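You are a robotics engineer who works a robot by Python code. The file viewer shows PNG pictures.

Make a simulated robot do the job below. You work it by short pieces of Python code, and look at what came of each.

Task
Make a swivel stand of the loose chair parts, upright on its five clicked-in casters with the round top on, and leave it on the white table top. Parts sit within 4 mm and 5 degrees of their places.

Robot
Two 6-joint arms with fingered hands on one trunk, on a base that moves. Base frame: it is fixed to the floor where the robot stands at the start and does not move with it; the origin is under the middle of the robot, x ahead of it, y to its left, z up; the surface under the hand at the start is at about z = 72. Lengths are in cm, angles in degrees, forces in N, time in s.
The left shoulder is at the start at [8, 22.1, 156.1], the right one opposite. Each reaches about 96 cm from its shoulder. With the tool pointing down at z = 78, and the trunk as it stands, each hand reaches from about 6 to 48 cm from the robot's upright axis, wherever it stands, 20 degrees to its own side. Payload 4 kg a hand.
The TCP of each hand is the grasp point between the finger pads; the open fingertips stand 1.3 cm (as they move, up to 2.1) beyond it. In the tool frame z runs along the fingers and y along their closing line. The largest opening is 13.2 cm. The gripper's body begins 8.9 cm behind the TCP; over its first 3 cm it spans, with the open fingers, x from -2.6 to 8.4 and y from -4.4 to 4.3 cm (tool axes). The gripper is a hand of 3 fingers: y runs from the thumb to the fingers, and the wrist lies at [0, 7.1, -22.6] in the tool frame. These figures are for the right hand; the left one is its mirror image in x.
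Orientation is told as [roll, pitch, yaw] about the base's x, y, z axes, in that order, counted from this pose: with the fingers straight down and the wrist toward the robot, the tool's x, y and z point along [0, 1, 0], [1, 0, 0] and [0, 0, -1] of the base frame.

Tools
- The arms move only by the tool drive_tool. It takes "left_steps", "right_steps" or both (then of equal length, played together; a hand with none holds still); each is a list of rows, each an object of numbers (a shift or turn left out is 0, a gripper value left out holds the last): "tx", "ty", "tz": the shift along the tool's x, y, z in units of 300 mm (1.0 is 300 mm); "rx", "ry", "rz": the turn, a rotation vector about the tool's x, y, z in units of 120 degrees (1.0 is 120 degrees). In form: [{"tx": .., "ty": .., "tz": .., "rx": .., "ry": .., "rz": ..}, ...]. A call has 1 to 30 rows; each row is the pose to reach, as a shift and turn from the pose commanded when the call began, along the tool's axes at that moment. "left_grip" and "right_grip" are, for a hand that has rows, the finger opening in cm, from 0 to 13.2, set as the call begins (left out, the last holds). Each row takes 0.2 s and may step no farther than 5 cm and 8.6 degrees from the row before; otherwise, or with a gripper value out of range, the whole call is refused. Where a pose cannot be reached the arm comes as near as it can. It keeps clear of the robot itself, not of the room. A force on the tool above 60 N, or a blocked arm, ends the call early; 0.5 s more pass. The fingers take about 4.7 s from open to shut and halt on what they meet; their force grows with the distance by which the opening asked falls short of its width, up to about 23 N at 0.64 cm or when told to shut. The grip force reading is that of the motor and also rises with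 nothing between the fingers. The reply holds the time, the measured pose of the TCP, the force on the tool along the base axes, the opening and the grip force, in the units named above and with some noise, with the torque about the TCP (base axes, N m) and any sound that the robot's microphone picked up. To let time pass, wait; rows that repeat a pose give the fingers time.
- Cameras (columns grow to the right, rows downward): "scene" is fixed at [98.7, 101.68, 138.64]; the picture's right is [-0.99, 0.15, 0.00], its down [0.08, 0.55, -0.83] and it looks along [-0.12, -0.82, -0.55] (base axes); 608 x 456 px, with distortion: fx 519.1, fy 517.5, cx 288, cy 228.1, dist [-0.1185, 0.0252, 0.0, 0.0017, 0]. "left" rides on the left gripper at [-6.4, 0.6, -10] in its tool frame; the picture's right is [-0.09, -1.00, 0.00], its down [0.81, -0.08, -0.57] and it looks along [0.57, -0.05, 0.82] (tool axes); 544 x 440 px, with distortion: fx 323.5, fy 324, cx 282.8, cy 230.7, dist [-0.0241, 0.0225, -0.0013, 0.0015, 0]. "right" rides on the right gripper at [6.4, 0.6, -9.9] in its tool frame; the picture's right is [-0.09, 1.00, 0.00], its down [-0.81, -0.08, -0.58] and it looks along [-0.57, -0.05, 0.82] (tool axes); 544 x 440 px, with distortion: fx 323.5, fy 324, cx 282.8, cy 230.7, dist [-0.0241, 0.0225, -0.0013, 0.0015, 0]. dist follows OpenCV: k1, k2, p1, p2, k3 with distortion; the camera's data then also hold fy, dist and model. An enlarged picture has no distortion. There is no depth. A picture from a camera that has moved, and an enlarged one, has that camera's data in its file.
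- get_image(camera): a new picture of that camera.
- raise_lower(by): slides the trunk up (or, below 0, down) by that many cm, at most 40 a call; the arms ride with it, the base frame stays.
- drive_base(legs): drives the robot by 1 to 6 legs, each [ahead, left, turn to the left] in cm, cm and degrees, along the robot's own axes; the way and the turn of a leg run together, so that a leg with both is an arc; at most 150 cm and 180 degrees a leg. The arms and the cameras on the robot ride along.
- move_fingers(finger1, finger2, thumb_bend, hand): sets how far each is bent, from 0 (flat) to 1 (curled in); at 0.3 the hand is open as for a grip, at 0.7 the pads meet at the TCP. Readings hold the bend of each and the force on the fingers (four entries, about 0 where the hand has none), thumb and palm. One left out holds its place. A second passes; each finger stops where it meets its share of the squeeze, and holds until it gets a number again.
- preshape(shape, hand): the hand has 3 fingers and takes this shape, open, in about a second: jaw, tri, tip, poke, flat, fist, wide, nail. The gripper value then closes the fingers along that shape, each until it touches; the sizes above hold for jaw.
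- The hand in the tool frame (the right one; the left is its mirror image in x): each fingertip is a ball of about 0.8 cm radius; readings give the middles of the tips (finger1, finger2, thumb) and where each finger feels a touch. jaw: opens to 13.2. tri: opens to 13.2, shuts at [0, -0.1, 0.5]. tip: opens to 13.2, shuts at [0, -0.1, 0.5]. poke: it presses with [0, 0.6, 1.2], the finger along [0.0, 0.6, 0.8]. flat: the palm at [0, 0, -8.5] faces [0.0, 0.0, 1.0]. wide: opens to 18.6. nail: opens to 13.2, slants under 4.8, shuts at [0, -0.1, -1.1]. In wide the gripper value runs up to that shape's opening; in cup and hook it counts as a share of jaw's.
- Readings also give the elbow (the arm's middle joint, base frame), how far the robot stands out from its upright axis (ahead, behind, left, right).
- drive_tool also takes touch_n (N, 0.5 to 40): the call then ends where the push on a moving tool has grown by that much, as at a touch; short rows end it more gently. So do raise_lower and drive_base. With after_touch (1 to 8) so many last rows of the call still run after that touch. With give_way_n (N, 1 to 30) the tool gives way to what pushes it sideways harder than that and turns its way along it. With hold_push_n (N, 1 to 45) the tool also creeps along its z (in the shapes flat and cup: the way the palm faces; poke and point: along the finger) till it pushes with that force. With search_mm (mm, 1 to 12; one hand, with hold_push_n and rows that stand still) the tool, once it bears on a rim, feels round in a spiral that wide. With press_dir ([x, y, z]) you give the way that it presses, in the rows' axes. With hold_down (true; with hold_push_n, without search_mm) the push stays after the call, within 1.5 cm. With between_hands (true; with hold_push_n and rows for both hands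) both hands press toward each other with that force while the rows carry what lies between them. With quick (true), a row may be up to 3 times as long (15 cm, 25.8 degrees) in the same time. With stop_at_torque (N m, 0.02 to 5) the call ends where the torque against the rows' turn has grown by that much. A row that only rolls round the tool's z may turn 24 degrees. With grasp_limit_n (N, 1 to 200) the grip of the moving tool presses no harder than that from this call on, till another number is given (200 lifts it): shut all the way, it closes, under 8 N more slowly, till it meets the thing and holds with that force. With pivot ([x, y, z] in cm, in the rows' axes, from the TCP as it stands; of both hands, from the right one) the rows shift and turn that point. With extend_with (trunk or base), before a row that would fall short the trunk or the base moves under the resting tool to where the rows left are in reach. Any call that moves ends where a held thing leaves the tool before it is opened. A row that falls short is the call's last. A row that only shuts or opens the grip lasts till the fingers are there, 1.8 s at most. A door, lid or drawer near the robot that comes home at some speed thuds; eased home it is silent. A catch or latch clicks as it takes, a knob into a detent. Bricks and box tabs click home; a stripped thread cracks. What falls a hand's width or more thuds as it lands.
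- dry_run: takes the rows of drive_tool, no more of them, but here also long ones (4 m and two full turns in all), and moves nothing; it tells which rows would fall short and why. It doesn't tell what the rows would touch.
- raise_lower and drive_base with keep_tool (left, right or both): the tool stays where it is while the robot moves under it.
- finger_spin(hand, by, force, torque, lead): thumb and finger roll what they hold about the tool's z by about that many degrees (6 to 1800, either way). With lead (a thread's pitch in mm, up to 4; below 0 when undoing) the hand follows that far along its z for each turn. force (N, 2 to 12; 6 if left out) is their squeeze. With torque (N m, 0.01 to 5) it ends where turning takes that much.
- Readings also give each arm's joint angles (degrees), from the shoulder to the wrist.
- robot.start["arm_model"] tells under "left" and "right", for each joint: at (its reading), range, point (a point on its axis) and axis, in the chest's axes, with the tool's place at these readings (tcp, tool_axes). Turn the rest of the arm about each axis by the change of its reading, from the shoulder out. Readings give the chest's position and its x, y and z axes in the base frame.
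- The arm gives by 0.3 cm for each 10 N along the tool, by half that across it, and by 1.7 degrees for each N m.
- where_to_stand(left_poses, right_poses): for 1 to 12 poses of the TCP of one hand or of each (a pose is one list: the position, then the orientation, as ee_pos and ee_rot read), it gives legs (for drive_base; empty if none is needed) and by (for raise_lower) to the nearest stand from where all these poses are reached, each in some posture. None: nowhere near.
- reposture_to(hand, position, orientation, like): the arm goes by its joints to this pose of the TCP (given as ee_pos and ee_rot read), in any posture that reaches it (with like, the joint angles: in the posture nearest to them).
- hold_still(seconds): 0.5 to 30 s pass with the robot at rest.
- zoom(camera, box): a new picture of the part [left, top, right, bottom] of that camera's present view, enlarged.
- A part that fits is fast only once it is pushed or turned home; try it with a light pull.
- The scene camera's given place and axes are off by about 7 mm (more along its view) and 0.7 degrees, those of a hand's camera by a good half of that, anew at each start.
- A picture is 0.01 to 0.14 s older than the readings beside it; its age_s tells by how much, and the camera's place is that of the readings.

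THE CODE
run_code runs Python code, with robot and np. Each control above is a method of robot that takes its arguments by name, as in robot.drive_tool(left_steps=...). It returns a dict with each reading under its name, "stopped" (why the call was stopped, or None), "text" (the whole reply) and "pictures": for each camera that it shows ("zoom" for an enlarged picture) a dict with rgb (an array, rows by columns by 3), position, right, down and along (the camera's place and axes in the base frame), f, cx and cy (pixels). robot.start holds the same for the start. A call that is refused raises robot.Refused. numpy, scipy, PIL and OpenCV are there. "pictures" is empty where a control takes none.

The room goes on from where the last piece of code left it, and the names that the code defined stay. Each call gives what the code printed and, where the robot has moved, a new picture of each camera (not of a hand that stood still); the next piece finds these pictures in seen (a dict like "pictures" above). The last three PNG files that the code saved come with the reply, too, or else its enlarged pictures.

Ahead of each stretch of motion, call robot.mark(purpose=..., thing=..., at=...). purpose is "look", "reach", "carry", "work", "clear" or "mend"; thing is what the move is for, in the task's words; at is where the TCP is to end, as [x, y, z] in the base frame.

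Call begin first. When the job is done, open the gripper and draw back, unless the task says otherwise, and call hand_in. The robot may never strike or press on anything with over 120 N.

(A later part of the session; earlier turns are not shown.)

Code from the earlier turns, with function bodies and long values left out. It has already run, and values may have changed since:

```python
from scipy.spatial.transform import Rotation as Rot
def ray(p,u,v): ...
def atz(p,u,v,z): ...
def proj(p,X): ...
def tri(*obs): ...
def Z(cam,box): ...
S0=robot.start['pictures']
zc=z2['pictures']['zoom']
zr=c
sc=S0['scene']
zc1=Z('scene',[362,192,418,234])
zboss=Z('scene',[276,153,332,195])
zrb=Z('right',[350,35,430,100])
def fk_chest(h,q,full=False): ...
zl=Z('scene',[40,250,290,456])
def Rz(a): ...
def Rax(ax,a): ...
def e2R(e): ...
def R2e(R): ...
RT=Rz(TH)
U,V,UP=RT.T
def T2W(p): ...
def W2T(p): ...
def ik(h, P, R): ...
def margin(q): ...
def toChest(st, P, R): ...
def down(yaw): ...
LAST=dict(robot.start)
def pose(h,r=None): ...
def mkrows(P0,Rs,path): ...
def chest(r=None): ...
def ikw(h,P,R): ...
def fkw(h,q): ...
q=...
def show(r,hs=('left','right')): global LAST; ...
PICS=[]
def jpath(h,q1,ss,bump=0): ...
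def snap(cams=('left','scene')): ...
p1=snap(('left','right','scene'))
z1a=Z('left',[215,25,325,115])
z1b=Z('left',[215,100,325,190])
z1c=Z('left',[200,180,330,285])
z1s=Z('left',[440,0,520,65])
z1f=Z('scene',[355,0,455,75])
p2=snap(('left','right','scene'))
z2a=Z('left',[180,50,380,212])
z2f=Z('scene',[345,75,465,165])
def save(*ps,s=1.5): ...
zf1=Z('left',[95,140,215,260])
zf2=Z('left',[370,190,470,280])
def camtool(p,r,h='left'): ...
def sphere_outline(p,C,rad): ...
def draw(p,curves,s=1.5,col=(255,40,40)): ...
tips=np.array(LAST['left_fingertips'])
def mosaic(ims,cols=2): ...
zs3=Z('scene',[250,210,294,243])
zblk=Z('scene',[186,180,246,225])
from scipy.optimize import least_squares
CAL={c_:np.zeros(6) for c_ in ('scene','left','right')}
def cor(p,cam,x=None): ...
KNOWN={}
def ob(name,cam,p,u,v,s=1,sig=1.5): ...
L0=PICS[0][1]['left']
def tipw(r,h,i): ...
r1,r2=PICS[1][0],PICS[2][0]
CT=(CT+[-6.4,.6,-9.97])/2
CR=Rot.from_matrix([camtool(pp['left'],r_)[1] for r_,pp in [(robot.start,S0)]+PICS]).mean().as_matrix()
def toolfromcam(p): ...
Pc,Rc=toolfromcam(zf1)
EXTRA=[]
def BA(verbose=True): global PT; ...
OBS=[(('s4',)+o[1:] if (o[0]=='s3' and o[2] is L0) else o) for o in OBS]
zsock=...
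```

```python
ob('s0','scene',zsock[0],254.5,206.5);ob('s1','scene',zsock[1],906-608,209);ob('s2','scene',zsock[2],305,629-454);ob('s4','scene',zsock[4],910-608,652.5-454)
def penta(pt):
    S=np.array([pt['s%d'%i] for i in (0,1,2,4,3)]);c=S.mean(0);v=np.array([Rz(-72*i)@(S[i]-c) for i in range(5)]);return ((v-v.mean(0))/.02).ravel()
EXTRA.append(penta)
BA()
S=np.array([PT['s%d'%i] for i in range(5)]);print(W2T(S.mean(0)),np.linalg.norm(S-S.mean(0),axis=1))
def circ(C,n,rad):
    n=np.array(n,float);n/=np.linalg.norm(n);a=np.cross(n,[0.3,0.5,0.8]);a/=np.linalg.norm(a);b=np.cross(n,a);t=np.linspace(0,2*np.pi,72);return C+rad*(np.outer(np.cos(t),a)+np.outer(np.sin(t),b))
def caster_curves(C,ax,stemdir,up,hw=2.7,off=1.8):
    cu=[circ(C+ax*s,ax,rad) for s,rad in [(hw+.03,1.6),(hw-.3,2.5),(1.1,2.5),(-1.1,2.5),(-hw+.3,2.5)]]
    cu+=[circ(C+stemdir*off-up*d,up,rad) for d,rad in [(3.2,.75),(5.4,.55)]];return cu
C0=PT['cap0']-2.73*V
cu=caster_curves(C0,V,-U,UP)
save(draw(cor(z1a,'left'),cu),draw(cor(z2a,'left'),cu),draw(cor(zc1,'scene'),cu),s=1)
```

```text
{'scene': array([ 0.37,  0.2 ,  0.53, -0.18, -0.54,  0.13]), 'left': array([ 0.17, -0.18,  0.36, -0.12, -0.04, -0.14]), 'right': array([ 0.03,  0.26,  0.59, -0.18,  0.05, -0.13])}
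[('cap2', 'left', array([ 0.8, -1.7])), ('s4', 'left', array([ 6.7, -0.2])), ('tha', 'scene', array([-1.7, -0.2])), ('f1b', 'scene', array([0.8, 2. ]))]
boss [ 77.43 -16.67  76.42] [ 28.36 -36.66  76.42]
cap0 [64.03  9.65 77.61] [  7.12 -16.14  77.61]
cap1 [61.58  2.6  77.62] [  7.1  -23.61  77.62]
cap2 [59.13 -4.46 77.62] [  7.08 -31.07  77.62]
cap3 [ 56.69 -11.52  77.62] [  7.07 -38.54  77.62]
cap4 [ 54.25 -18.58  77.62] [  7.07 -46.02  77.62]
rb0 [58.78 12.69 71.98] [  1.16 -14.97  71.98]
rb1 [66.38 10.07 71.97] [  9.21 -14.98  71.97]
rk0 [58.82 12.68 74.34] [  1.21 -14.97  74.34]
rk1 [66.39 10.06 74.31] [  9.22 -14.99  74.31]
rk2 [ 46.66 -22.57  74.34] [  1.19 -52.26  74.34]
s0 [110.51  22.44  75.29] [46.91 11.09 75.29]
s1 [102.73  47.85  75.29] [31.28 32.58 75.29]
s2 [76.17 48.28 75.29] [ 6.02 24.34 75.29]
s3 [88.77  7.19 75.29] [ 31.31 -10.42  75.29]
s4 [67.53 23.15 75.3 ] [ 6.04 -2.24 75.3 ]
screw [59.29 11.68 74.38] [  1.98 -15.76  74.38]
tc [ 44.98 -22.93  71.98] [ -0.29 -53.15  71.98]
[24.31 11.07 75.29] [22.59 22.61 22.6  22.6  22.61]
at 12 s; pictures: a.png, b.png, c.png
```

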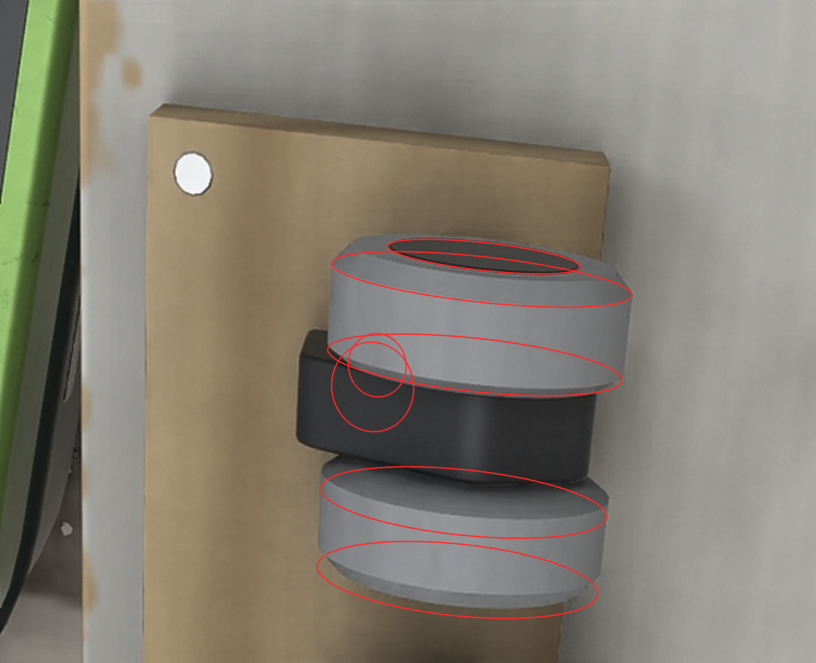

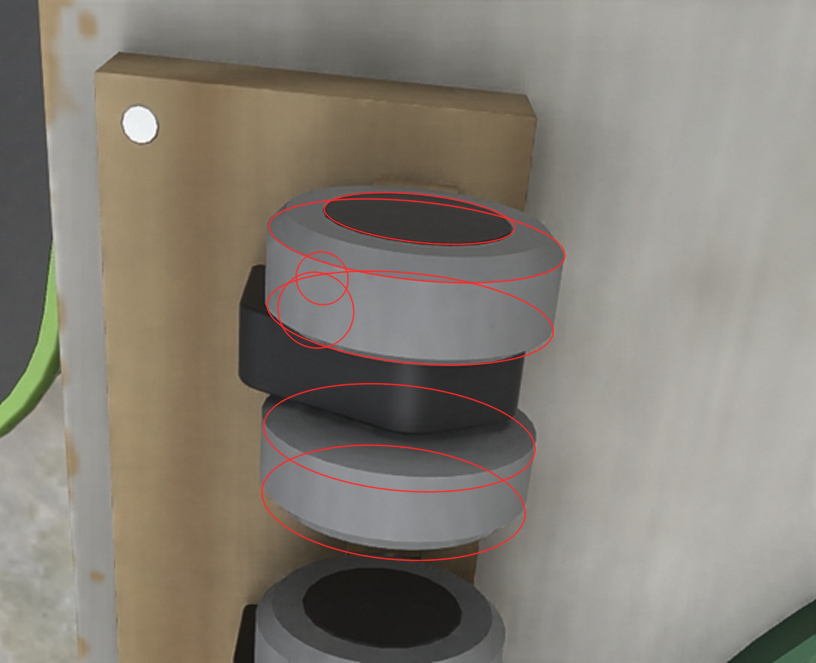

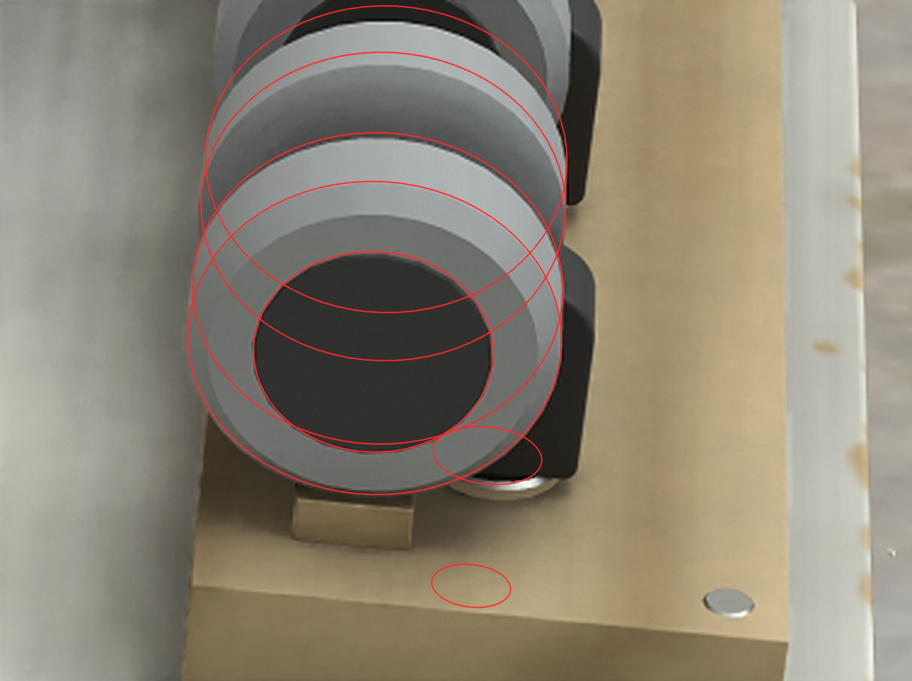

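```python
OBS=[o for o in OBS if not(o[0]=='s4' and o[2] is L0)];BA(False)
print({n:W2T(PT[n]) for n in ('cap0','cap4','s0','s1','s2','s3','s4')})
from scipy.spatial.transform import Slerp
def lpose():
    p=robot.get_image(camera='left')['pictures']['left'];P1,R1=toolfromcam(p);P2,R2=pose('left')
    return (P1+P2)/2,Rot.from_matrix([R1,R2]).mean().as_matrix()
def cur(h): return lpose() if h=='left' else pose(h)
def ease(n): 
    s=np.linspace(0,1,n+1)[1:];return .5*s+.5*(3*s*s-2*s**3)
def line(A,Bp,n=None,step=3.2,ang=6):
    (P0,Ra),(P1,Rb)=A,Bp
    if n is None: n=int(max(1,np.ceil(np.linalg.norm(P1-P0)/step),np.ceil(np.degrees(Rot.from_matrix(Ra.T@Rb).magnitude())/ang)))
    sl=Slerp([0,1],Rot.from_matrix([Ra,Rb]));return [(P0+(P1-P0)*s,sl(min(s,1)).as_matrix()) for s in ease(n)]
def Dn(yaw): return RT@down(yaw)
def run(h,path,start=None,grip=None,check=True,**kw):
    start=start or cur(h);rows=mkrows(*start,path);a={h+'_steps':rows}
    if check:
        t=robot.dry_run(**a)['text']
        if 'every row' not in t: raise RuntimeError(t)
    if grip is not None: a[h+'_grip']=grip
    return show(robot.drive_tool(**a,**kw),(h,))
def castC(i): return PT['cap0']+(PT['cap4']-PT['cap0'])*i/4-2.53*V
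G=castC(0)-0.3*U+[0,0,-0.05]
robot.mark(purpose='reach',thing='first caster',at=G.tolist())
st=cur('left');r=run('left',line(st,(G,Dn(180)),n=6),st,grip=7.0)
Pn,Rn=cur('left');print(W2T(G),W2T(Pn),R2e(Rn))
za=Z('left',[120,90,440,350]);zb2=Z('scene',[350,180,425,236])
def caster_curves(C,ax,stemdir,up,off=2.0):
    cu=[circ(C+ax*s,ax,rad) for s,rad in [(2.53,1.6),(2.2,2.5),(1.0,2.5),(-1.0,2.5),(-2.2,2.5)]]
    cu+=[circ(C+stemdir*off-up*d,up,rad) for d,rad in [(3.25,.75),(5.4,.55)]];return cu
cu=caster_curves(castC(0),V,-U,UP)
save(draw(cor(za,'left'),cu),draw(cor(zb2,'scene'),[]),s=1)
```

```text
{'scene': array([ 0.22,  0.17,  0.62, -0.18, -0.46,  0.2 ]), 'left': array([ 0.18, -0.18,  0.36, -0.12, -0.08, -0.1 ]), 'right': array([ 0.  ,  0.24,  0.55, -0.17,  0.05, -0.15])}
[('cap2', 'left', array([ 0.7, -1.7])), ('tha', 'scene', array([-1.8, -0.2])), ('f1b', 'scene', array([0.8, 2. ]))]
{'cap0': array([  7.12, -16.13,  77.63]), 'cap4': array([  7.03, -45.99,  77.64]), 's0': array([46.91, 11.04, 75.35]), 's1': array([31.34, 32.53, 75.35]), 's2': array([ 6.1 , 24.35, 75.35]), 's3': array([ 31.29, -10.42,  75.35]), 's4': array([ 6.06, -2.19, 75.36])}
t 14.5 stopped None base [25.71, 17.95, -29.0] chest [25.85, 17.85, 135.02]
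left [63.1, 7.19, 77.52] [0.1, -0.2, 161.0] T [  7.04 -18.77  77.52] F [-0.2, 0.0, -0.8] M [-0.01, -0.01, -0.02] w 7.03 gf 0.0 ff [0.0, 0.0, 0.0, 0.0, 0.0, 0.1] q [-32.2, -17.0, 0.0, 116.8, -27.2, -70.2, -134.9]
   left joints allow a turn about the tool's z of : [20.0, -70.0]
[  6.82 -18.66  77.58] [  7.1  -18.71  77.5 ] [  0.11  -0.18 160.98]
at 14 s; pictures: scene, left, a.png, b.png
```

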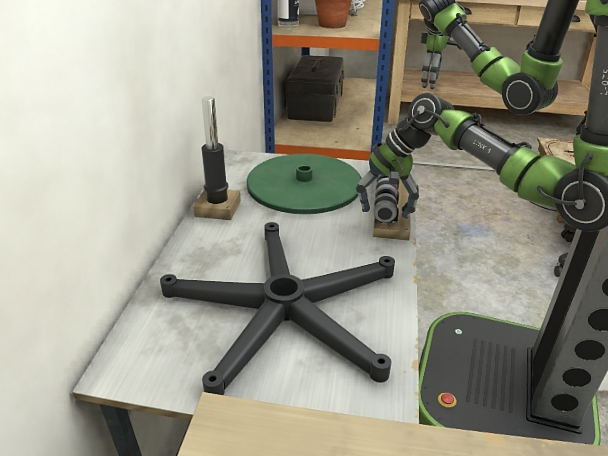

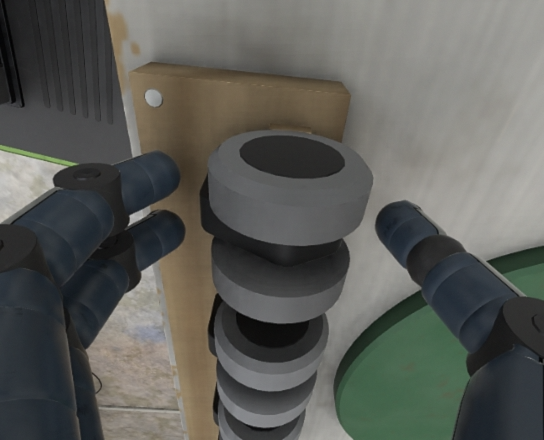

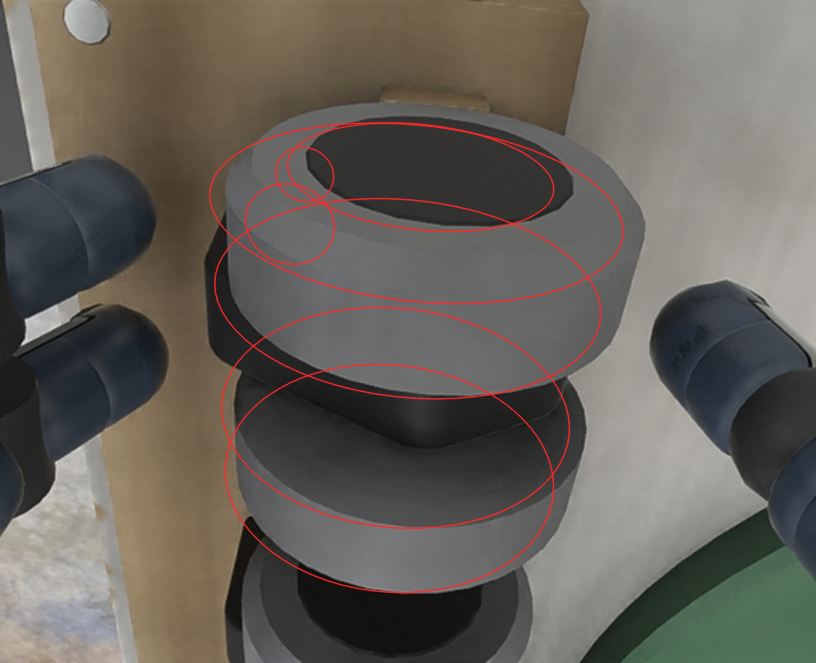

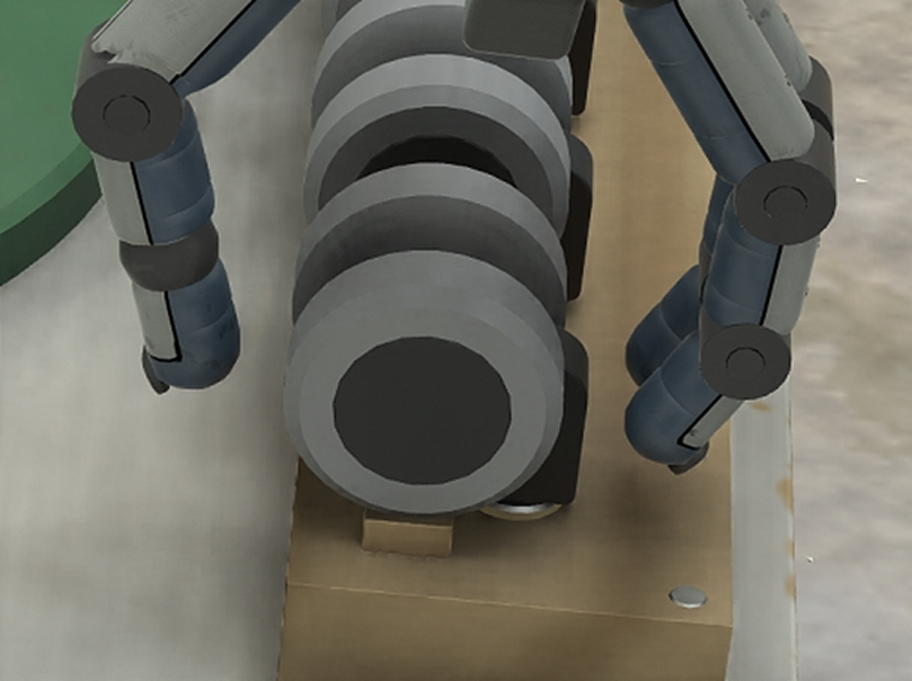

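```python
r=show(robot.drive_tool(left_steps=[{'tx':0}],left_grip=0),('left',));print(r['text'])
za=Z('left',[120,90,440,350]);zb3=Z('scene',[350,180,425,236])
save(draw(cor(za,'left'),cu),draw(cor(zb3,'scene'),[]),s=1)
```

```text
t 16.4 stopped None base [25.71, 17.95, -29.0] chest [25.85, 17.85, 135.02]
left [63.09, 7.18, 77.49] [0.1, -0.2, 161.0] T [  7.04 -18.78  77.49] F [-0.2, 0.6, 0.1] M [0.0, 0.0, -0.01] w 4.31 gf 23.5 ff [15.4, 12.4, 0.1, 0.1, 21.8, 0.0] q [-32.2, -17.0, 0.0, 116.7, -27.2, -70.2, -134.9]
   left_mean force : [-0.28, 0.31, 0.02]
   left_touch : [[-0.79, 2.83, 0.51], [0.69, 2.6, 0.5], [-0.02, -2.22, 0.26]]
   right_mean force : [-0.01, 0.0, -0.15]
   left joints allow a turn about the tool's z of : [20.0, -70.0]
t: 16.4
left_ee_pos: [63.09, 7.18, 77.49]
left_ee_rot: [0.1, -0.2, 161.0]
left_force: [-0.2, 0.6, 0.1]
left_mean force: [-0.28, 0.31, 0.02]
left_wrist_torque: [0.0, 0.0, -0.01]
left_gripper_width: 4.31
left_gripper_force: 23.5
left_shape: jaw
left_bend: [0.56, 0.57, 0.57]
left_finger forces: [15.4, 12.4, 0.1, 0.1, 21.8, 0.0]
left_fingertips: [[-1.21, 3.24, 0.51], [1.18, 2.89, 0.51], [0.1, -2.77, 0.29]]
left_touch: [[-0.79, 2.83, 0.51], [0.69, 2.6, 0.5], [-0.02, -2.22, 0.26]]
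left_joint angles: [-32.2, -17.0, 0.0, 116.7, -27.2, -70.2, -134.9]
left_elbow: [40.0, 39.92, 98.01]
right_ee_pos: [34.79, -41.62, 89.93]
right_ee_rot: [-0.2, 0.4, 55.7]
right_force: [-0.1, 0.5, 0.4]
right_mean force: [-0.01, 0.0, -0.15]
right_wrist_torque: [-0.04, 0.01, 0.0]
right_gripper_width: 6.88
right_gripper_force: 0.2
right_shape: jaw
right_bend: [0.49, 0.49, 0.49]
right_finger forces: [0.0, 0.1, 0.1, 0.1, 0.0, 0.0]
right_fingertips: [[1.16, 4.25, 0.52], [-1.18, 4.22, 0.42], [-0.06, -4.46, 0.44]]
right_joint angles: [31.9, -0.2, 0.0, 122.6, -35.7, -99.2, -130.1]
right_elbow: [23.95, -8.44, 97.7]
left joints allow a turn about the tool's z of: [20.0, -70.0]
trunk travel left (down, up): [-60.3, 23.7]
robot x, y, heading: [25.71, 17.95, -29.0]
stands out: [44.9, 29.0, 33.1, 55.1]
chest position: [25.85, 17.85, 135.02]
chest axes: [[0.8727, -0.4882, -0.0012], [0.4882, 0.8727, 0.0005], [0.0008, -0.0011, 1.0]]
at 16 s; pictures: scene, left, a.png, b.png
```

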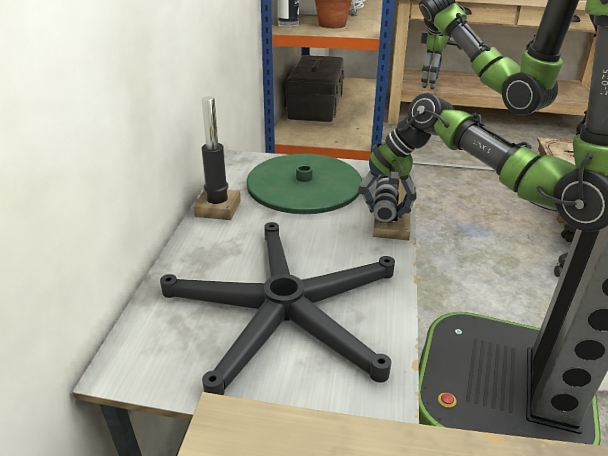

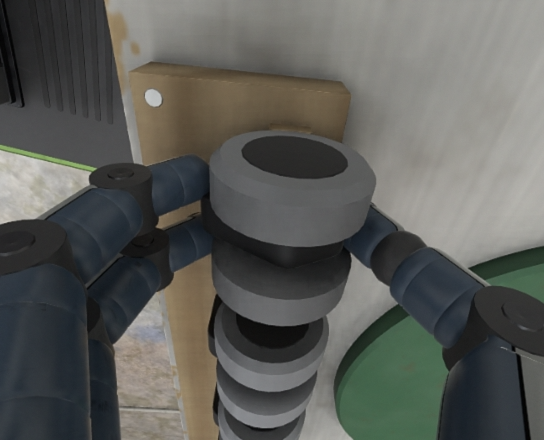

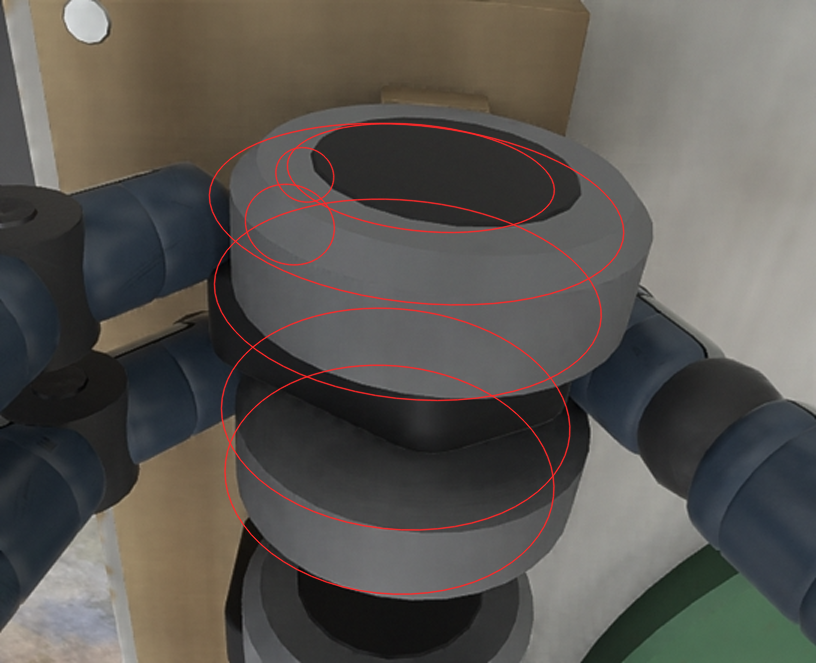

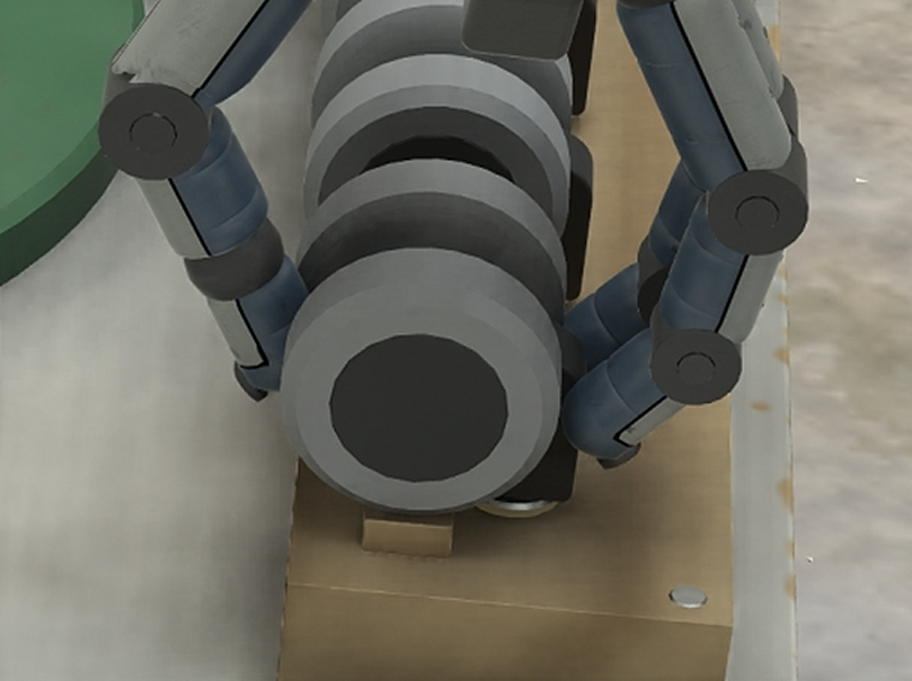

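```python
from scipy.ndimage import gaussian_filter1d
def via(poses,step=3.6,ang=7,smooth=1.0,n=None):
    # rounded polyline through poses, evenly timed with soft ends
    Ps=np.array([p for p,_ in poses]);Rs=Rot.from_matrix([r_ for _,r_ in poses])
    seg=np.maximum(np.linalg.norm(np.diff(Ps,axis=0),axis=1)/step,np.degrees((Rs[:-1].inv()*Rs[1:]).magnitude())/ang)+1e-6
    T=np.r_[0,np.cumsum(seg)];N=600;t=np.linspace(0,T[-1],N)
    X=np.stack([np.interp(t,T,Ps[:,i]) for i in range(3)],1);Q=Slerp(T,Rs)(t).as_quat()
    for i in range(1,N):
        if Q[i]@Q[i-1]<0: Q[i]*=-1
    Y=np.c_[X,Q];E=np.r_[2*Y[0]-Y[:0:-1],Y,2*Y[-1]-Y[-2::-1]]
    Y=gaussian_filter1d(E,max(.45*smooth*N/T[-1],1e-3),axis=0)[N-1:2*N-1]
    n=n or int(np.ceil(T[-1]*1.08));idx=np.round(ease(n)*(N-1)).astype(int)
    out=[(Y[i,:3],Rot.from_quat(Y[i,3:]).as_matrix()) for i in idx];out[-1]=poses[-1];return out
STEM=np.array([0.1,1.63,5.4])
def over(i,yaw,h): R=Dn(yaw);return PT['s%d'%i]-R@np.array([STEM[0],STEM[1],0])+[0,0,h],R
st=cur('left');H=over(2,-130,12)
robot.mark(purpose='carry',thing='first caster',at=over(2,-130,3.3)[0].tolist())
path=via([st,(st[0]+[0,0,7],st[1]),(st[0]+[0,0,10]+6*V,Dn(185)),H]);print(np.array([W2T(p) for p,_ in path]))
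r=run('left',path,st)
print(W2T(H[0]))
za=Z('left',[150,30,410,340]);q=proj(cor(sc,'scene'),PT['s2']+[0,0,7])[0];zb3=Z('scene',[q[0]-70,q[1]-60,q[0]+70,q[1]+45])
save(draw(cor(za,'left'),[circ(PT['s2'],UP,1.6),circ(PT['s2'],UP,.68)]),draw(cor(zb3,'scene'),[]),s=1)
```

```text
[[  7.09 -18.71  79.39]
 [  7.09 -18.68  81.8 ]
 [  7.09 -17.99  84.33]
 [  7.09 -15.48  86.08]
 [  7.09 -12.2   87.27]
 [  7.09  -8.42  87.46]
 [  7.09  -4.42  87.45]
 [  7.09  -0.34  87.43]
 [  7.08   3.66  87.42]
 [  7.08   7.66  87.41]
 [  7.08  11.49  87.4 ]
 [  7.07  15.06  87.38]
 [  7.07  18.36  87.37]
 [  7.07  21.32  87.36]
 [  7.07  23.75  87.36]
 [  7.07  25.66  87.35]]
Traceback (most recent call last):
  File "code19", line 20, in <module>
    r=run('left',path,st)
  File "code17", line 20, in run
    if 'every row' not in t: raise RuntimeError(t)
                             ^^^^^^^^^^^^^^^^^^^^^
RuntimeError: left hand would fall short: row 10, 11, 12, 13, 14, 15, 16 (row 10: the arm would meet the robot's body; short by 2.9 cm and 3.0 degrees; the last pose is in reach with the trunk moved by 5.0 cm; with extend_with the robot looks for a place from which the rows are in reach)
left fingertips at the last pose, as now bent (base frame): [[74.0, 48.6, 86.9], [75.5, 46.7, 86.9], [79.8, 50.7, 87.1]]
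at 16 s; pictures: scene
```

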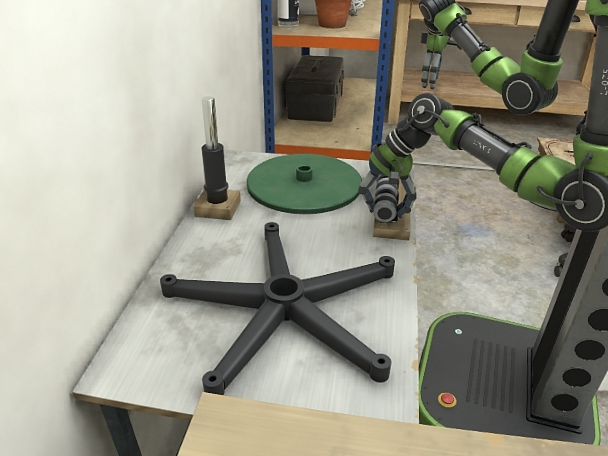

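```python
def dry(h,path,st=None):
    t=robot.dry_run(**{h+'_steps':mkrows(*(st or cur(h)),path)})['text'].split('\n')[0];return t[:150]
for i,ys in [(2,(-110,-90,-70,-55)),(0,(-160,-150)),(1,(-130,-110)),(3,(-108,)),(4,(-108,-130))]:
    for yw in ys:
        H=over(i,yw,12);path=via([st,(st[0]+[0,0,7],st[1]),(st[0]+[0,0,10]+6*V+3*U,Dn(190)),H])+[over(i,yw,3)]
        print(i,yw,len(path),dry('left',path,st),ikw('left',*H)[:1],ikw('left',*path[-1])[:1])
```

```text
2 -110 17 every row is in reach [array([  48.96,   -6.76,    0.  ,  124.25,  -19.73,  -82.13, -152.26])] [array([  48.94,  -10.09,    0.  ,  111.96,  -21.24,  -67.49, -146.59])]
2 -90 18 every row is in reach [array([  46.44,   -4.86,    0.  ,  122.35,  -31.35,  -90.82, -134.25])] [array([  46.42,   -8.17,    0.  ,  110.16,  -32.19,  -77.63, -126.05])]
2 -70 21 every row is in reach [array([  45.  ,   -2.33,    0.  ,  119.7 ,  -39.57, -101.84, -118.64])] [array([  44.98,   -5.6 ,    0.  ,  107.64,  -38.57,  -89.92, -108.93])]
2 -55 24 every row is in reach [array([  44.67,   -0.26,    0.  ,  117.42,  -43.59, -110.77, -107.91])] [array([ 44.65,  -3.47,   0.  , 105.45, -40.81, -99.49, -97.34])]
0 -160 19 every row is in reach [array([  19.11,   43.33,    0.  ,   51.9 ,   -8.63,  -55.81, -166.56])] [array([  19.1 ,   49.39,    0.  ,   25.09,  -12.39,  -35.39, -161.28])]
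0 -150 19 every row is in reach [array([  18.28,   43.93,    0.  ,   50.79,  -16.57,  -57.69, -153.83])] [array([  18.27,   51.22,    0.  ,   21.45,  -23.66,  -36.91, -143.56])]
1 -130 21 every row is in reach [array([  41.14,   30.14,    0.  ,   74.85,  -13.23,  -66.91, -159.89])] [array([  41.13,   29.72,    0.  ,   60.5 ,  -15.38,  -52.6 , -155.67])]
1 -110 21 every row is in reach [array([  39.47,   31.7 ,    0.  ,   72.26,  -26.09,  -73.11, -138.51])] [array([  39.46,   31.61,    0.  ,   57.38,  -29.14,  -59.83, -130.95])]
3 -108 15 every row is in reach [array([  -6.58,   23.68,    0.  ,   85.29,  -41.59, -103.59, -103.33])] [array([ -6.59,  22.23,   0.  ,  72.42, -40.23, -92.75, -93.87])]
4 -108 15 every row is in reach [array([  -5.3 ,  -16.03,    0.  ,  132.55,  -42.8 , -108.4 , -109.52])] [array([ -5.31, -19.21,   0.  , 119.62, -40.44, -96.32, -98.58])]
4 -130 12 every row is in reach [array([  -4.04,  -19.39,    0.  ,  135.11,  -35.67,  -94.49, -125.46])] [array([  -4.05,  -22.41,    0.  ,  121.92,  -36.03,  -81.32, -115.97])]
at 16 s; pictures: scene
```

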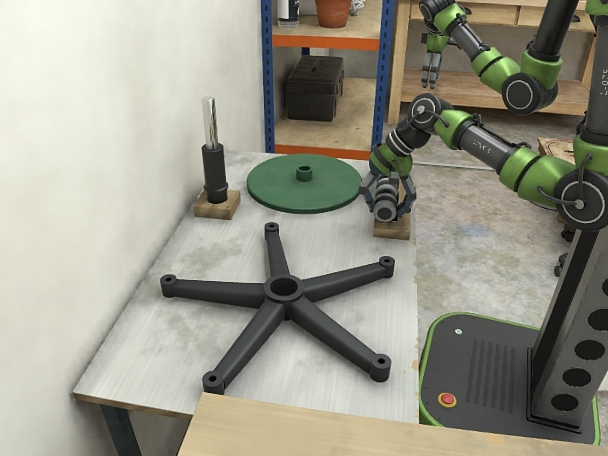

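```python
st=cur('left');H=over(2,-105,12)
robot.mark(purpose='carry',thing='first caster',at=over(2,-105,3.3)[0].tolist())
path=via([st,(st[0]+[0,0,7],st[1]),(st[0]+[0,0,10]+6*V+2*U,Dn(190)),H])
r=run('left',path,st)
print(W2T(H[0]))
za=Z('left',[150,30,410,340]);q=proj(cor(sc,'scene'),PT['s2']+[0,0,7])[0];zb3=Z('scene',[q[0]-70,q[1]-60,q[0]+70,q[1]+45])
save(draw(cor(za,'left'),[circ(PT['s2'],UP,1.6),circ(PT['s2'],UP,.68)]),draw(cor(zb3,'scene'),[]),s=1)
```

```text
t 20.2 stopped None base [25.71, 17.95, -29.0] chest [25.88, 17.95, 135.05]
left [76.78, 49.95, 87.38] [0.3, -0.1, -123.9] T [ 6.06 26.12 87.38] F [0.5, 0.2, -0.7] M [0.0, -0.01, 0.03] w 4.32 gf 22.8 ff [14.9, 12.2, 0.0, 0.1, 21.8, 0.0] q [49.5, -7.1, 0.0, 124.9, -22.0, -84.1, -148.5]
   left_touch : [[-0.86, 2.85, 0.52], [0.69, 2.65, 0.5], [-0.07, -2.19, 0.21]]
   left joints allow a turn about the tool's z of : [20.0, -50.0]
[ 6.42 25.95 87.35]
at 20 s; pictures: scene, left, a.png, b.png
```

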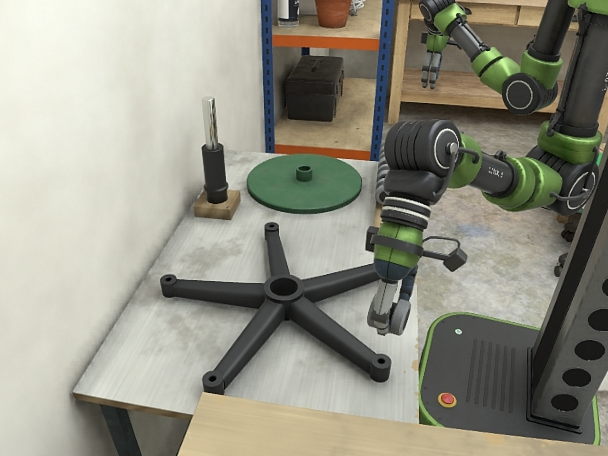

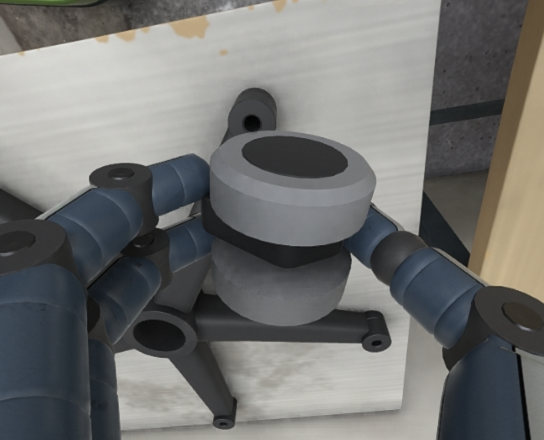

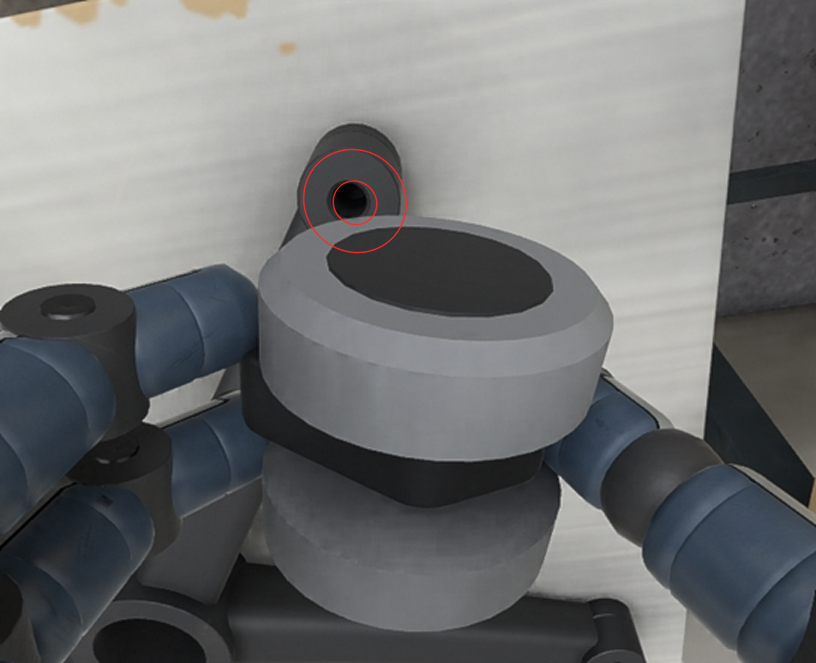

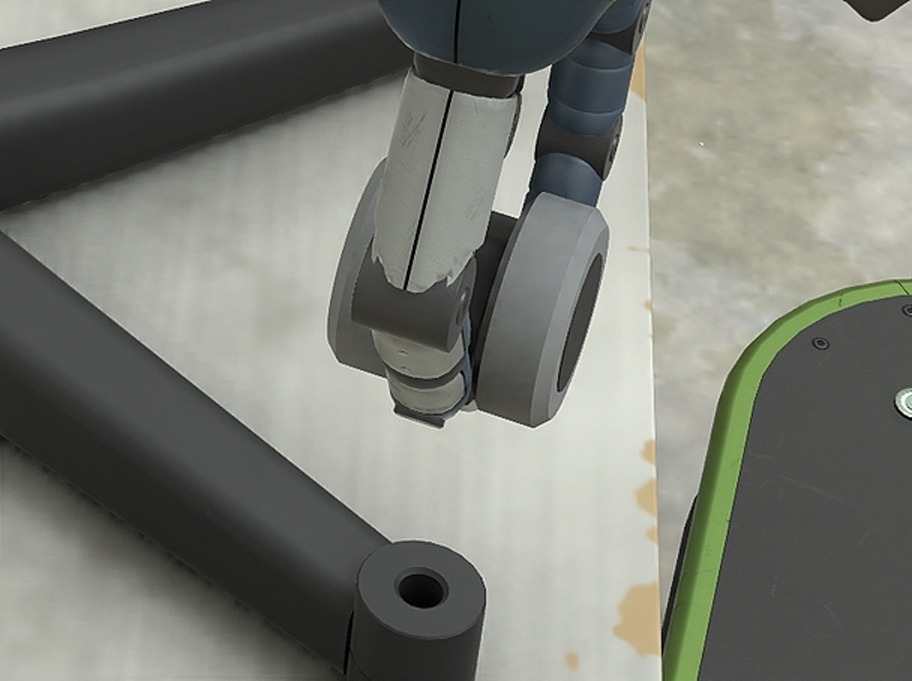

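```python
from scipy.ndimage import map_coordinates,gaussian_filter
def intool(p,h='left'):
    q=dict(p);ct,cr=(CT,CR) if h=='left' else (CTR,CRR);q['position']=ct.copy();q['right'],q['down'],q['along']=cr.T;return cor(q,h)
def edgefit(p,model,x0,prior,ranges=(14,8,4,3),ret=False):
    g=gaussian_filter(p['rgb'].astype(float),(1,1,0));x=np.array(x0,float);x0=x.copy()
    for rg in ranges:
        cs=[proj(p,c_) for c_ in model(x)];q=np.concatenate(cs);t=np.concatenate([np.gradient(c_,axis=0) for c_ in cs]);nrm=np.c_[t[:,1],-t[:,0]];nrm/=np.linalg.norm(nrm,axis=1)[:,None]
        d=np.arange(-rg,rg+.01,.25);S_=q[:,None]+nrm[:,None]*d[None,:,None]
        I=np.stack([map_coordinates(g[...,c_],[S_[...,1],S_[...,0]],order=1,mode='nearest') for c_ in range(3)],-1)
        gr=np.linalg.norm(gaussian_filter1d(I,3,axis=1,order=1),axis=-1)*4;j=(gr*np.exp(-.5*(d/rg)**2)).argmax(1);w=np.clip(gr[np.arange(len(j)),j]/6,0,1)*((j>0)&(j<len(d)-1))
        tg=S_[np.arange(len(j)),j]
        f=lambda x:np.r_[w*((np.concatenate([proj(p,c_) for c_ in model(x)])-tg)*nrm).sum(1),(x-x0)/np.array(prior)]
        s=least_squares(f,x,loss='cauchy',f_scale=max(1,rg/4));x=s.x
    return x,np.median(np.abs(s.fun[:len(w)][w>.3]))
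def arc(C,a,b,rad,t0,t1,n=30):
    t=np.radians(np.linspace(t0,t1,n));return C+rad*(np.outer(np.cos(t),a)+np.outer(np.sin(t),b))
def cmodel(x):
    R=Rot.from_rotvec(np.radians([0,x[3],x[4]])).as_matrix();C=x[:3];ax=-R[:,0];a=R[:,1];b=-R[:,2]
    return [arc(C+2.53*ax,a,b,1.59,0,350,48),arc(C+2.5*ax,a,b,2.2,200,340,20),arc(C+2.2*ax,a,b,2.49,10,170),arc(C+1.0*ax,a,b,2.49,25,155),arc(C-1.0*ax,a,b,2.49,30,150),arc(C-2.2*ax,a,b,2.49,25,155)]
def fitcaster():
    p=intool(Z('left',[180,110,410,340]));x,e=edgefit(p,cmodel,[0,-.35,0,0,0],[.5,.5,.5,5,5],(20,12,6,3,3));print('caster in tool',x,'err',e);return x,draw(p,cmodel(x),1)
def fitsock(i):
    p0=robot.get_image(camera='left')['pictures']['left'];q=proj(cor(p0,'left'),PT['s%d'%i])[0]
    zz=Z('left',[q[0]-50,q[1]-40,q[0]+50,q[1]+40]);p=cor(zz,'left');Pc,Rc=toolfromcam(zz);z_=PT['s%d'%i][2]
    m=lambda x:[arc(np.r_[x,z_],Rc[:,1],-Rc[:,0],1.58,-20,200,40),arc(np.r_[x,z_-.12],Rc[:,1],-Rc[:,0],.57,0,350,40)]
    x,e=edgefit(p,m,PT['s%d'%i][:2],[1,1],(25,15,8,4,3));X=np.r_[x,z_];print('socket',X,'vs',PT['s%d'%i],'err',e,'tool',Rc.T@(X-Pc));return X,Pc,Rc,draw(p,m(x),1)
xc,im1=fitcaster();X,Pc,Rc,im2=fitsock(2)
zo=[Z('left',[q_[0]-45,q_[1]-36,q_[0]+45,min(440,q_[1]+36)]) for q_ in [(163,335),(377,343)]]
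save(mosaic([im1,im2]+zo),s=1)
pS2=snap(('left',))
print('wall/back edge',[W2T(atz(cor(pS2['left'],'left'),u,v,72)) for u,v in [(402,409),(122,432),(440,0)]],[W2T(atz(cor(zl,'scene'),u/2,v/2,72)) for u,v in [(221,615),(622,0),(745,700)]])
print('other table',[(zz,W2T(atz(cor(pS2['left'],'left'),500,200,zz)),W2T(atz(cor(pS2['left'],'left'),530,20,zz)),W2T(atz(cor(zl,'scene'),786/2,601/2,zz)),W2T(atz(cor(zl,'scene'),1215/2,665/2,zz))) for zz in (78,79,80,81)])
```

```text
caster in tool [-0.18 -0.21 -0.4   0.75  0.79] err 0.2544087676785746
socket [76.15 48.11 75.35] vs [76.24 48.27 75.35] err 0.610626740428091 tool [ 0.47  1.92 12.09]
tile 544 442
wall/back edge [array([54.17, 37.16, 72.  ]), array([ 55.03, -10.24,  72.  ]), array([ 1.37, 37.03, 72.  ])] [array([53.72, 37.23, 72.  ]), array([53.85, -1.96, 72.  ]), array([33.28, 37.22, 72.  ])]
other table [(78, array([12.96, 39.96, 78.  ]), array([ 2.58, 39.11, 78.  ]), array([31.09, 37.28, 78.  ]), array([16.36, 37.2 , 78.  ])), (79, array([12.27, 39.3 , 79.  ]), array([ 2.43, 38.49, 79.  ]), array([30.74, 38.02, 79.  ]), array([16.25, 37.94, 79.  ])), (80, array([11.57, 38.64, 80.  ]), array([ 2.29, 37.87, 80.  ]), array([30.39, 38.76, 80.  ]), array([16.14, 38.68, 80.  ])), (81, array([10.88, 37.97, 81.  ]), array([ 2.14, 37.25, 81.  ]), array([30.03, 39.5 , 81.  ]), array([16.03, 39.42, 81.  ]))]
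at 20 s; pictures: a.png
```

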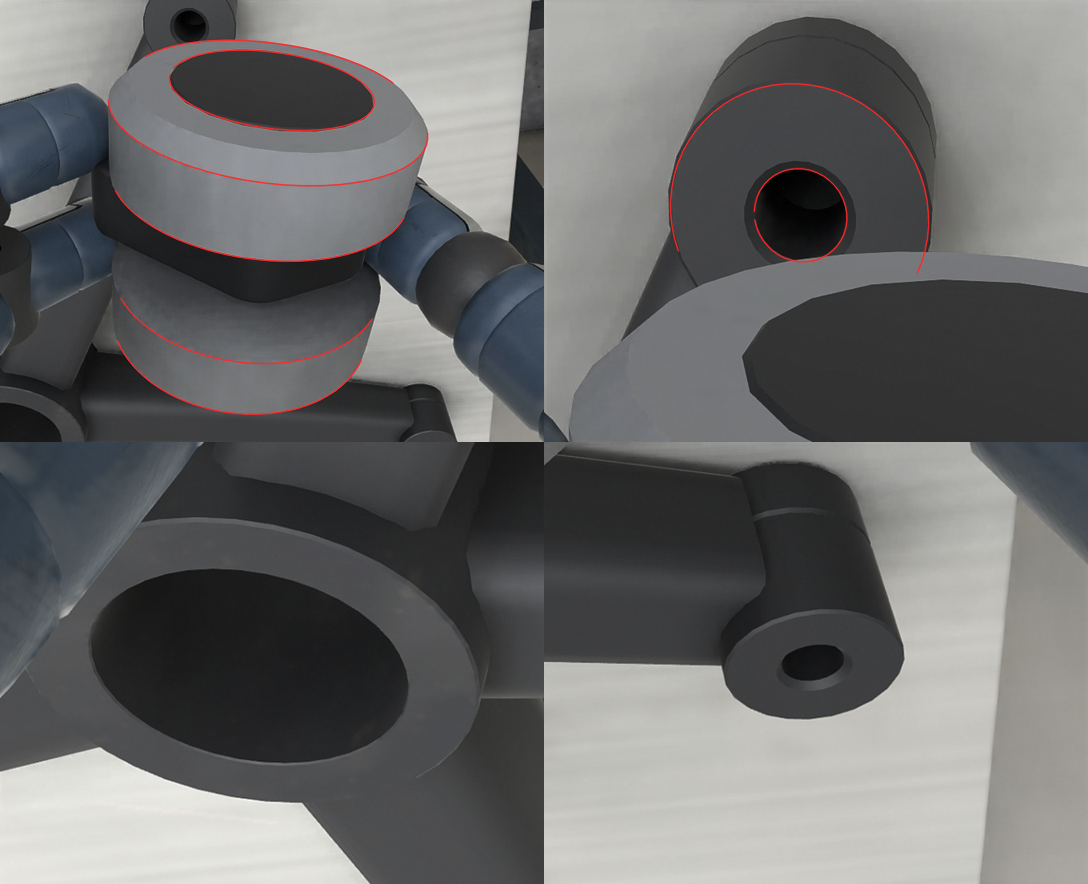

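```python
def rel(h,pts,grip=None,**kw):
    a={h+'_steps':[dict(tx=float(p[0])/30,ty=float(p[1])/30,tz=float(p[2])/30) for p in pts]}
    if grip is not None: a[h+'_grip']=grip
    return show(robot.drive_tool(**a,**kw),(h,))
r=rel('left',[(.2,.07,1.8),(.45,.15,4),(.53,.17,5.5),(.53,.17,6.2)])
r=rel('left',[(0,0,.3*i) for i in range(1,11)],touch_n=6)
q=proj(cor(sc,'scene'),PT['s2']+[0,0,2])[0];zb3=Z('scene',[q[0]-50,q[1]-40,q[0]+50,q[1]+35])
```

```text
t 21.4 stopped None base [25.71, 17.95, -29.0] chest [25.88, 17.95, 135.05]
left [77.14, 49.24, 81.23] [0.2, -0.1, -124.0] T [ 6.63 25.56 81.23] F [1.1, -0.1, -0.7] M [0.01, 0.01, -0.01] w 4.32 gf 23.3 ff [14.8, 12.3, 0.0, 0.0, 21.8, 0.0] q [48.2, -9.6, 0.0, 116.7, -23.5, -74.6, -143.3]
   left_touch : [[-0.7, 2.83, 0.49], [0.74, 2.69, 0.52], [-0.07, -2.21, 0.25]]
   left joints allow a turn about the tool's z of : [20.0, -60.0]
t 24.2 stopped stopped in row 10 (left hand): the force on the tool changed by as much as was asked; the commanded pose now lies on the row's line, as far along as the tool got base [25.71, 17.95, -29.0] chest [25.86, 17.98, 135.04]
left [77.1, 49.41, 78.5] [0.0, 0.0, -124.0] T [ 6.54 25.71 78.5 ] F [-1.9, 2.2, -1.5] M [0.08, -0.04, 0.0] w 4.27 gf 22.5 ff [16.3, 12.4, 0.1, 0.0, 21.8, 0.0] q [48.1, -10.2, 0.0, 112.5, -24.3, -70.2, -141.2]
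   left_touch : [[-0.76, 2.79, 0.53], [0.83, 2.62, 0.41], [-0.01, -2.29, 0.21]]
   left joints allow a turn about the tool's z of : [20.0, -70.0]
   heard : snap
   stopped in row 10 (left hand) : the force on the tool changed by as much as was asked; the commanded pose now lies on the row's line, as far along as the tool got
at 24 s; pictures: scene, left, 095_zoom.png
```

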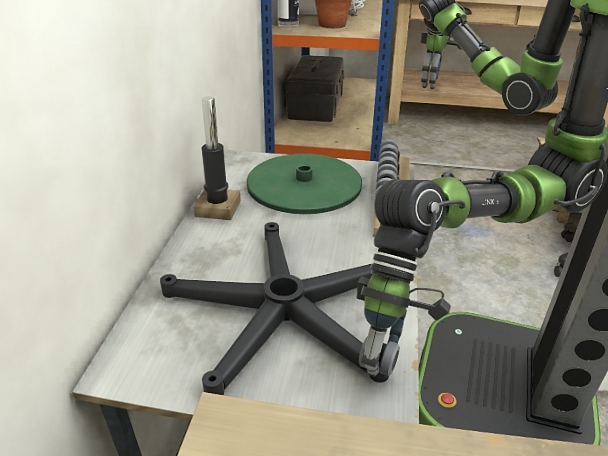

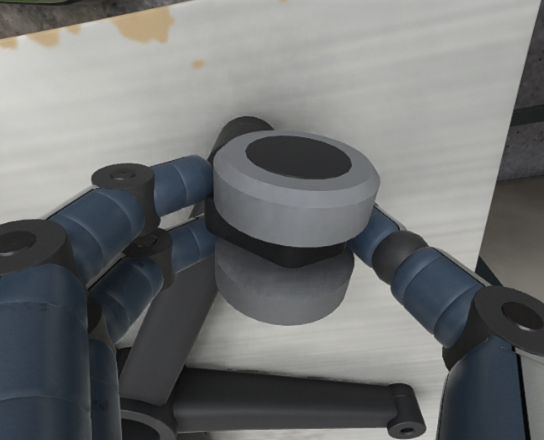

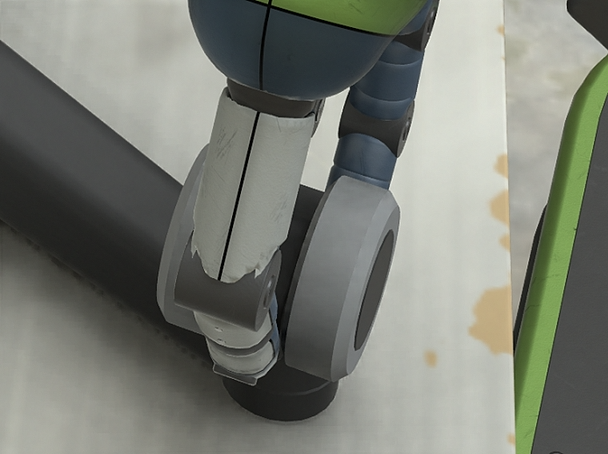

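```python
xc2,im1=fitcaster()
robot.mark(purpose='work',thing='first caster',at=LAST['left_ee_pos'])
r=rel('left',[(0,0,.25),(0,0,.45)])
r=rel('left',[(0,0,-.4),(0,0,-.7),(0,0,-.7),(0,0,-.7)])
zb4=Z('scene',[q[0]-50,q[1]-40,q[0]+50,q[1]+35])
```

```text
caster in tool [-0.18 -0.32 -0.38 -0.01  0.83] err 0.24192727579371717
t 24.9 stopped None base [25.71, 17.95, -29.0] chest [25.75, 17.94, 135.16]
left [77.1, 49.41, 78.45] [0.1, 0.2, -124.0] T [ 6.54 25.71 78.45] F [-2.9, 1.3, 7.9] M [-0.01, 0.0, -0.03] w 4.27 gf 23.0 ff [16.7, 12.3, 0.0, 0.0, 21.0, 0.0] q [48.1, -10.2, 0.0, 112.2, -24.4, -69.8, -141.1]
   left_touch : [[-0.8, 2.69, 0.52], [0.78, 2.6, 0.45], [-0.08, -2.3, 0.24]]
   left joints allow a turn about the tool's z of : [20.0, -70.0]
t 25.7 stopped None base [25.72, 17.95, -29.0] chest [25.92, 17.94, 135.06]
left [77.35, 49.42, 78.56] [0.0, 0.1, -124.0] T [ 6.77 25.8  78.56] F [-1.0, 1.6, -6.2] M [0.14, -0.01, -0.03] w 4.27 gf 23.6 ff [15.1, 12.8, 0.1, 0.1, 21.7, 0.1] q [48.1, -10.2, 0.0, 112.7, -24.3, -70.3, -141.2]
   left_mean force : [-1.09, 1.74, -5.77]
   left_touch : [[-0.76, 2.65, 0.46], [0.78, 2.5, 0.38], [0.05, -2.28, 0.22]]
   right_mean force : [0.0, -0.12, 0.36]
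   left joints allow a turn about the tool's z of : [20.0, -70.0]
at 26 s; pictures: scene, 097_zoom.png, 100_zoom.png
```

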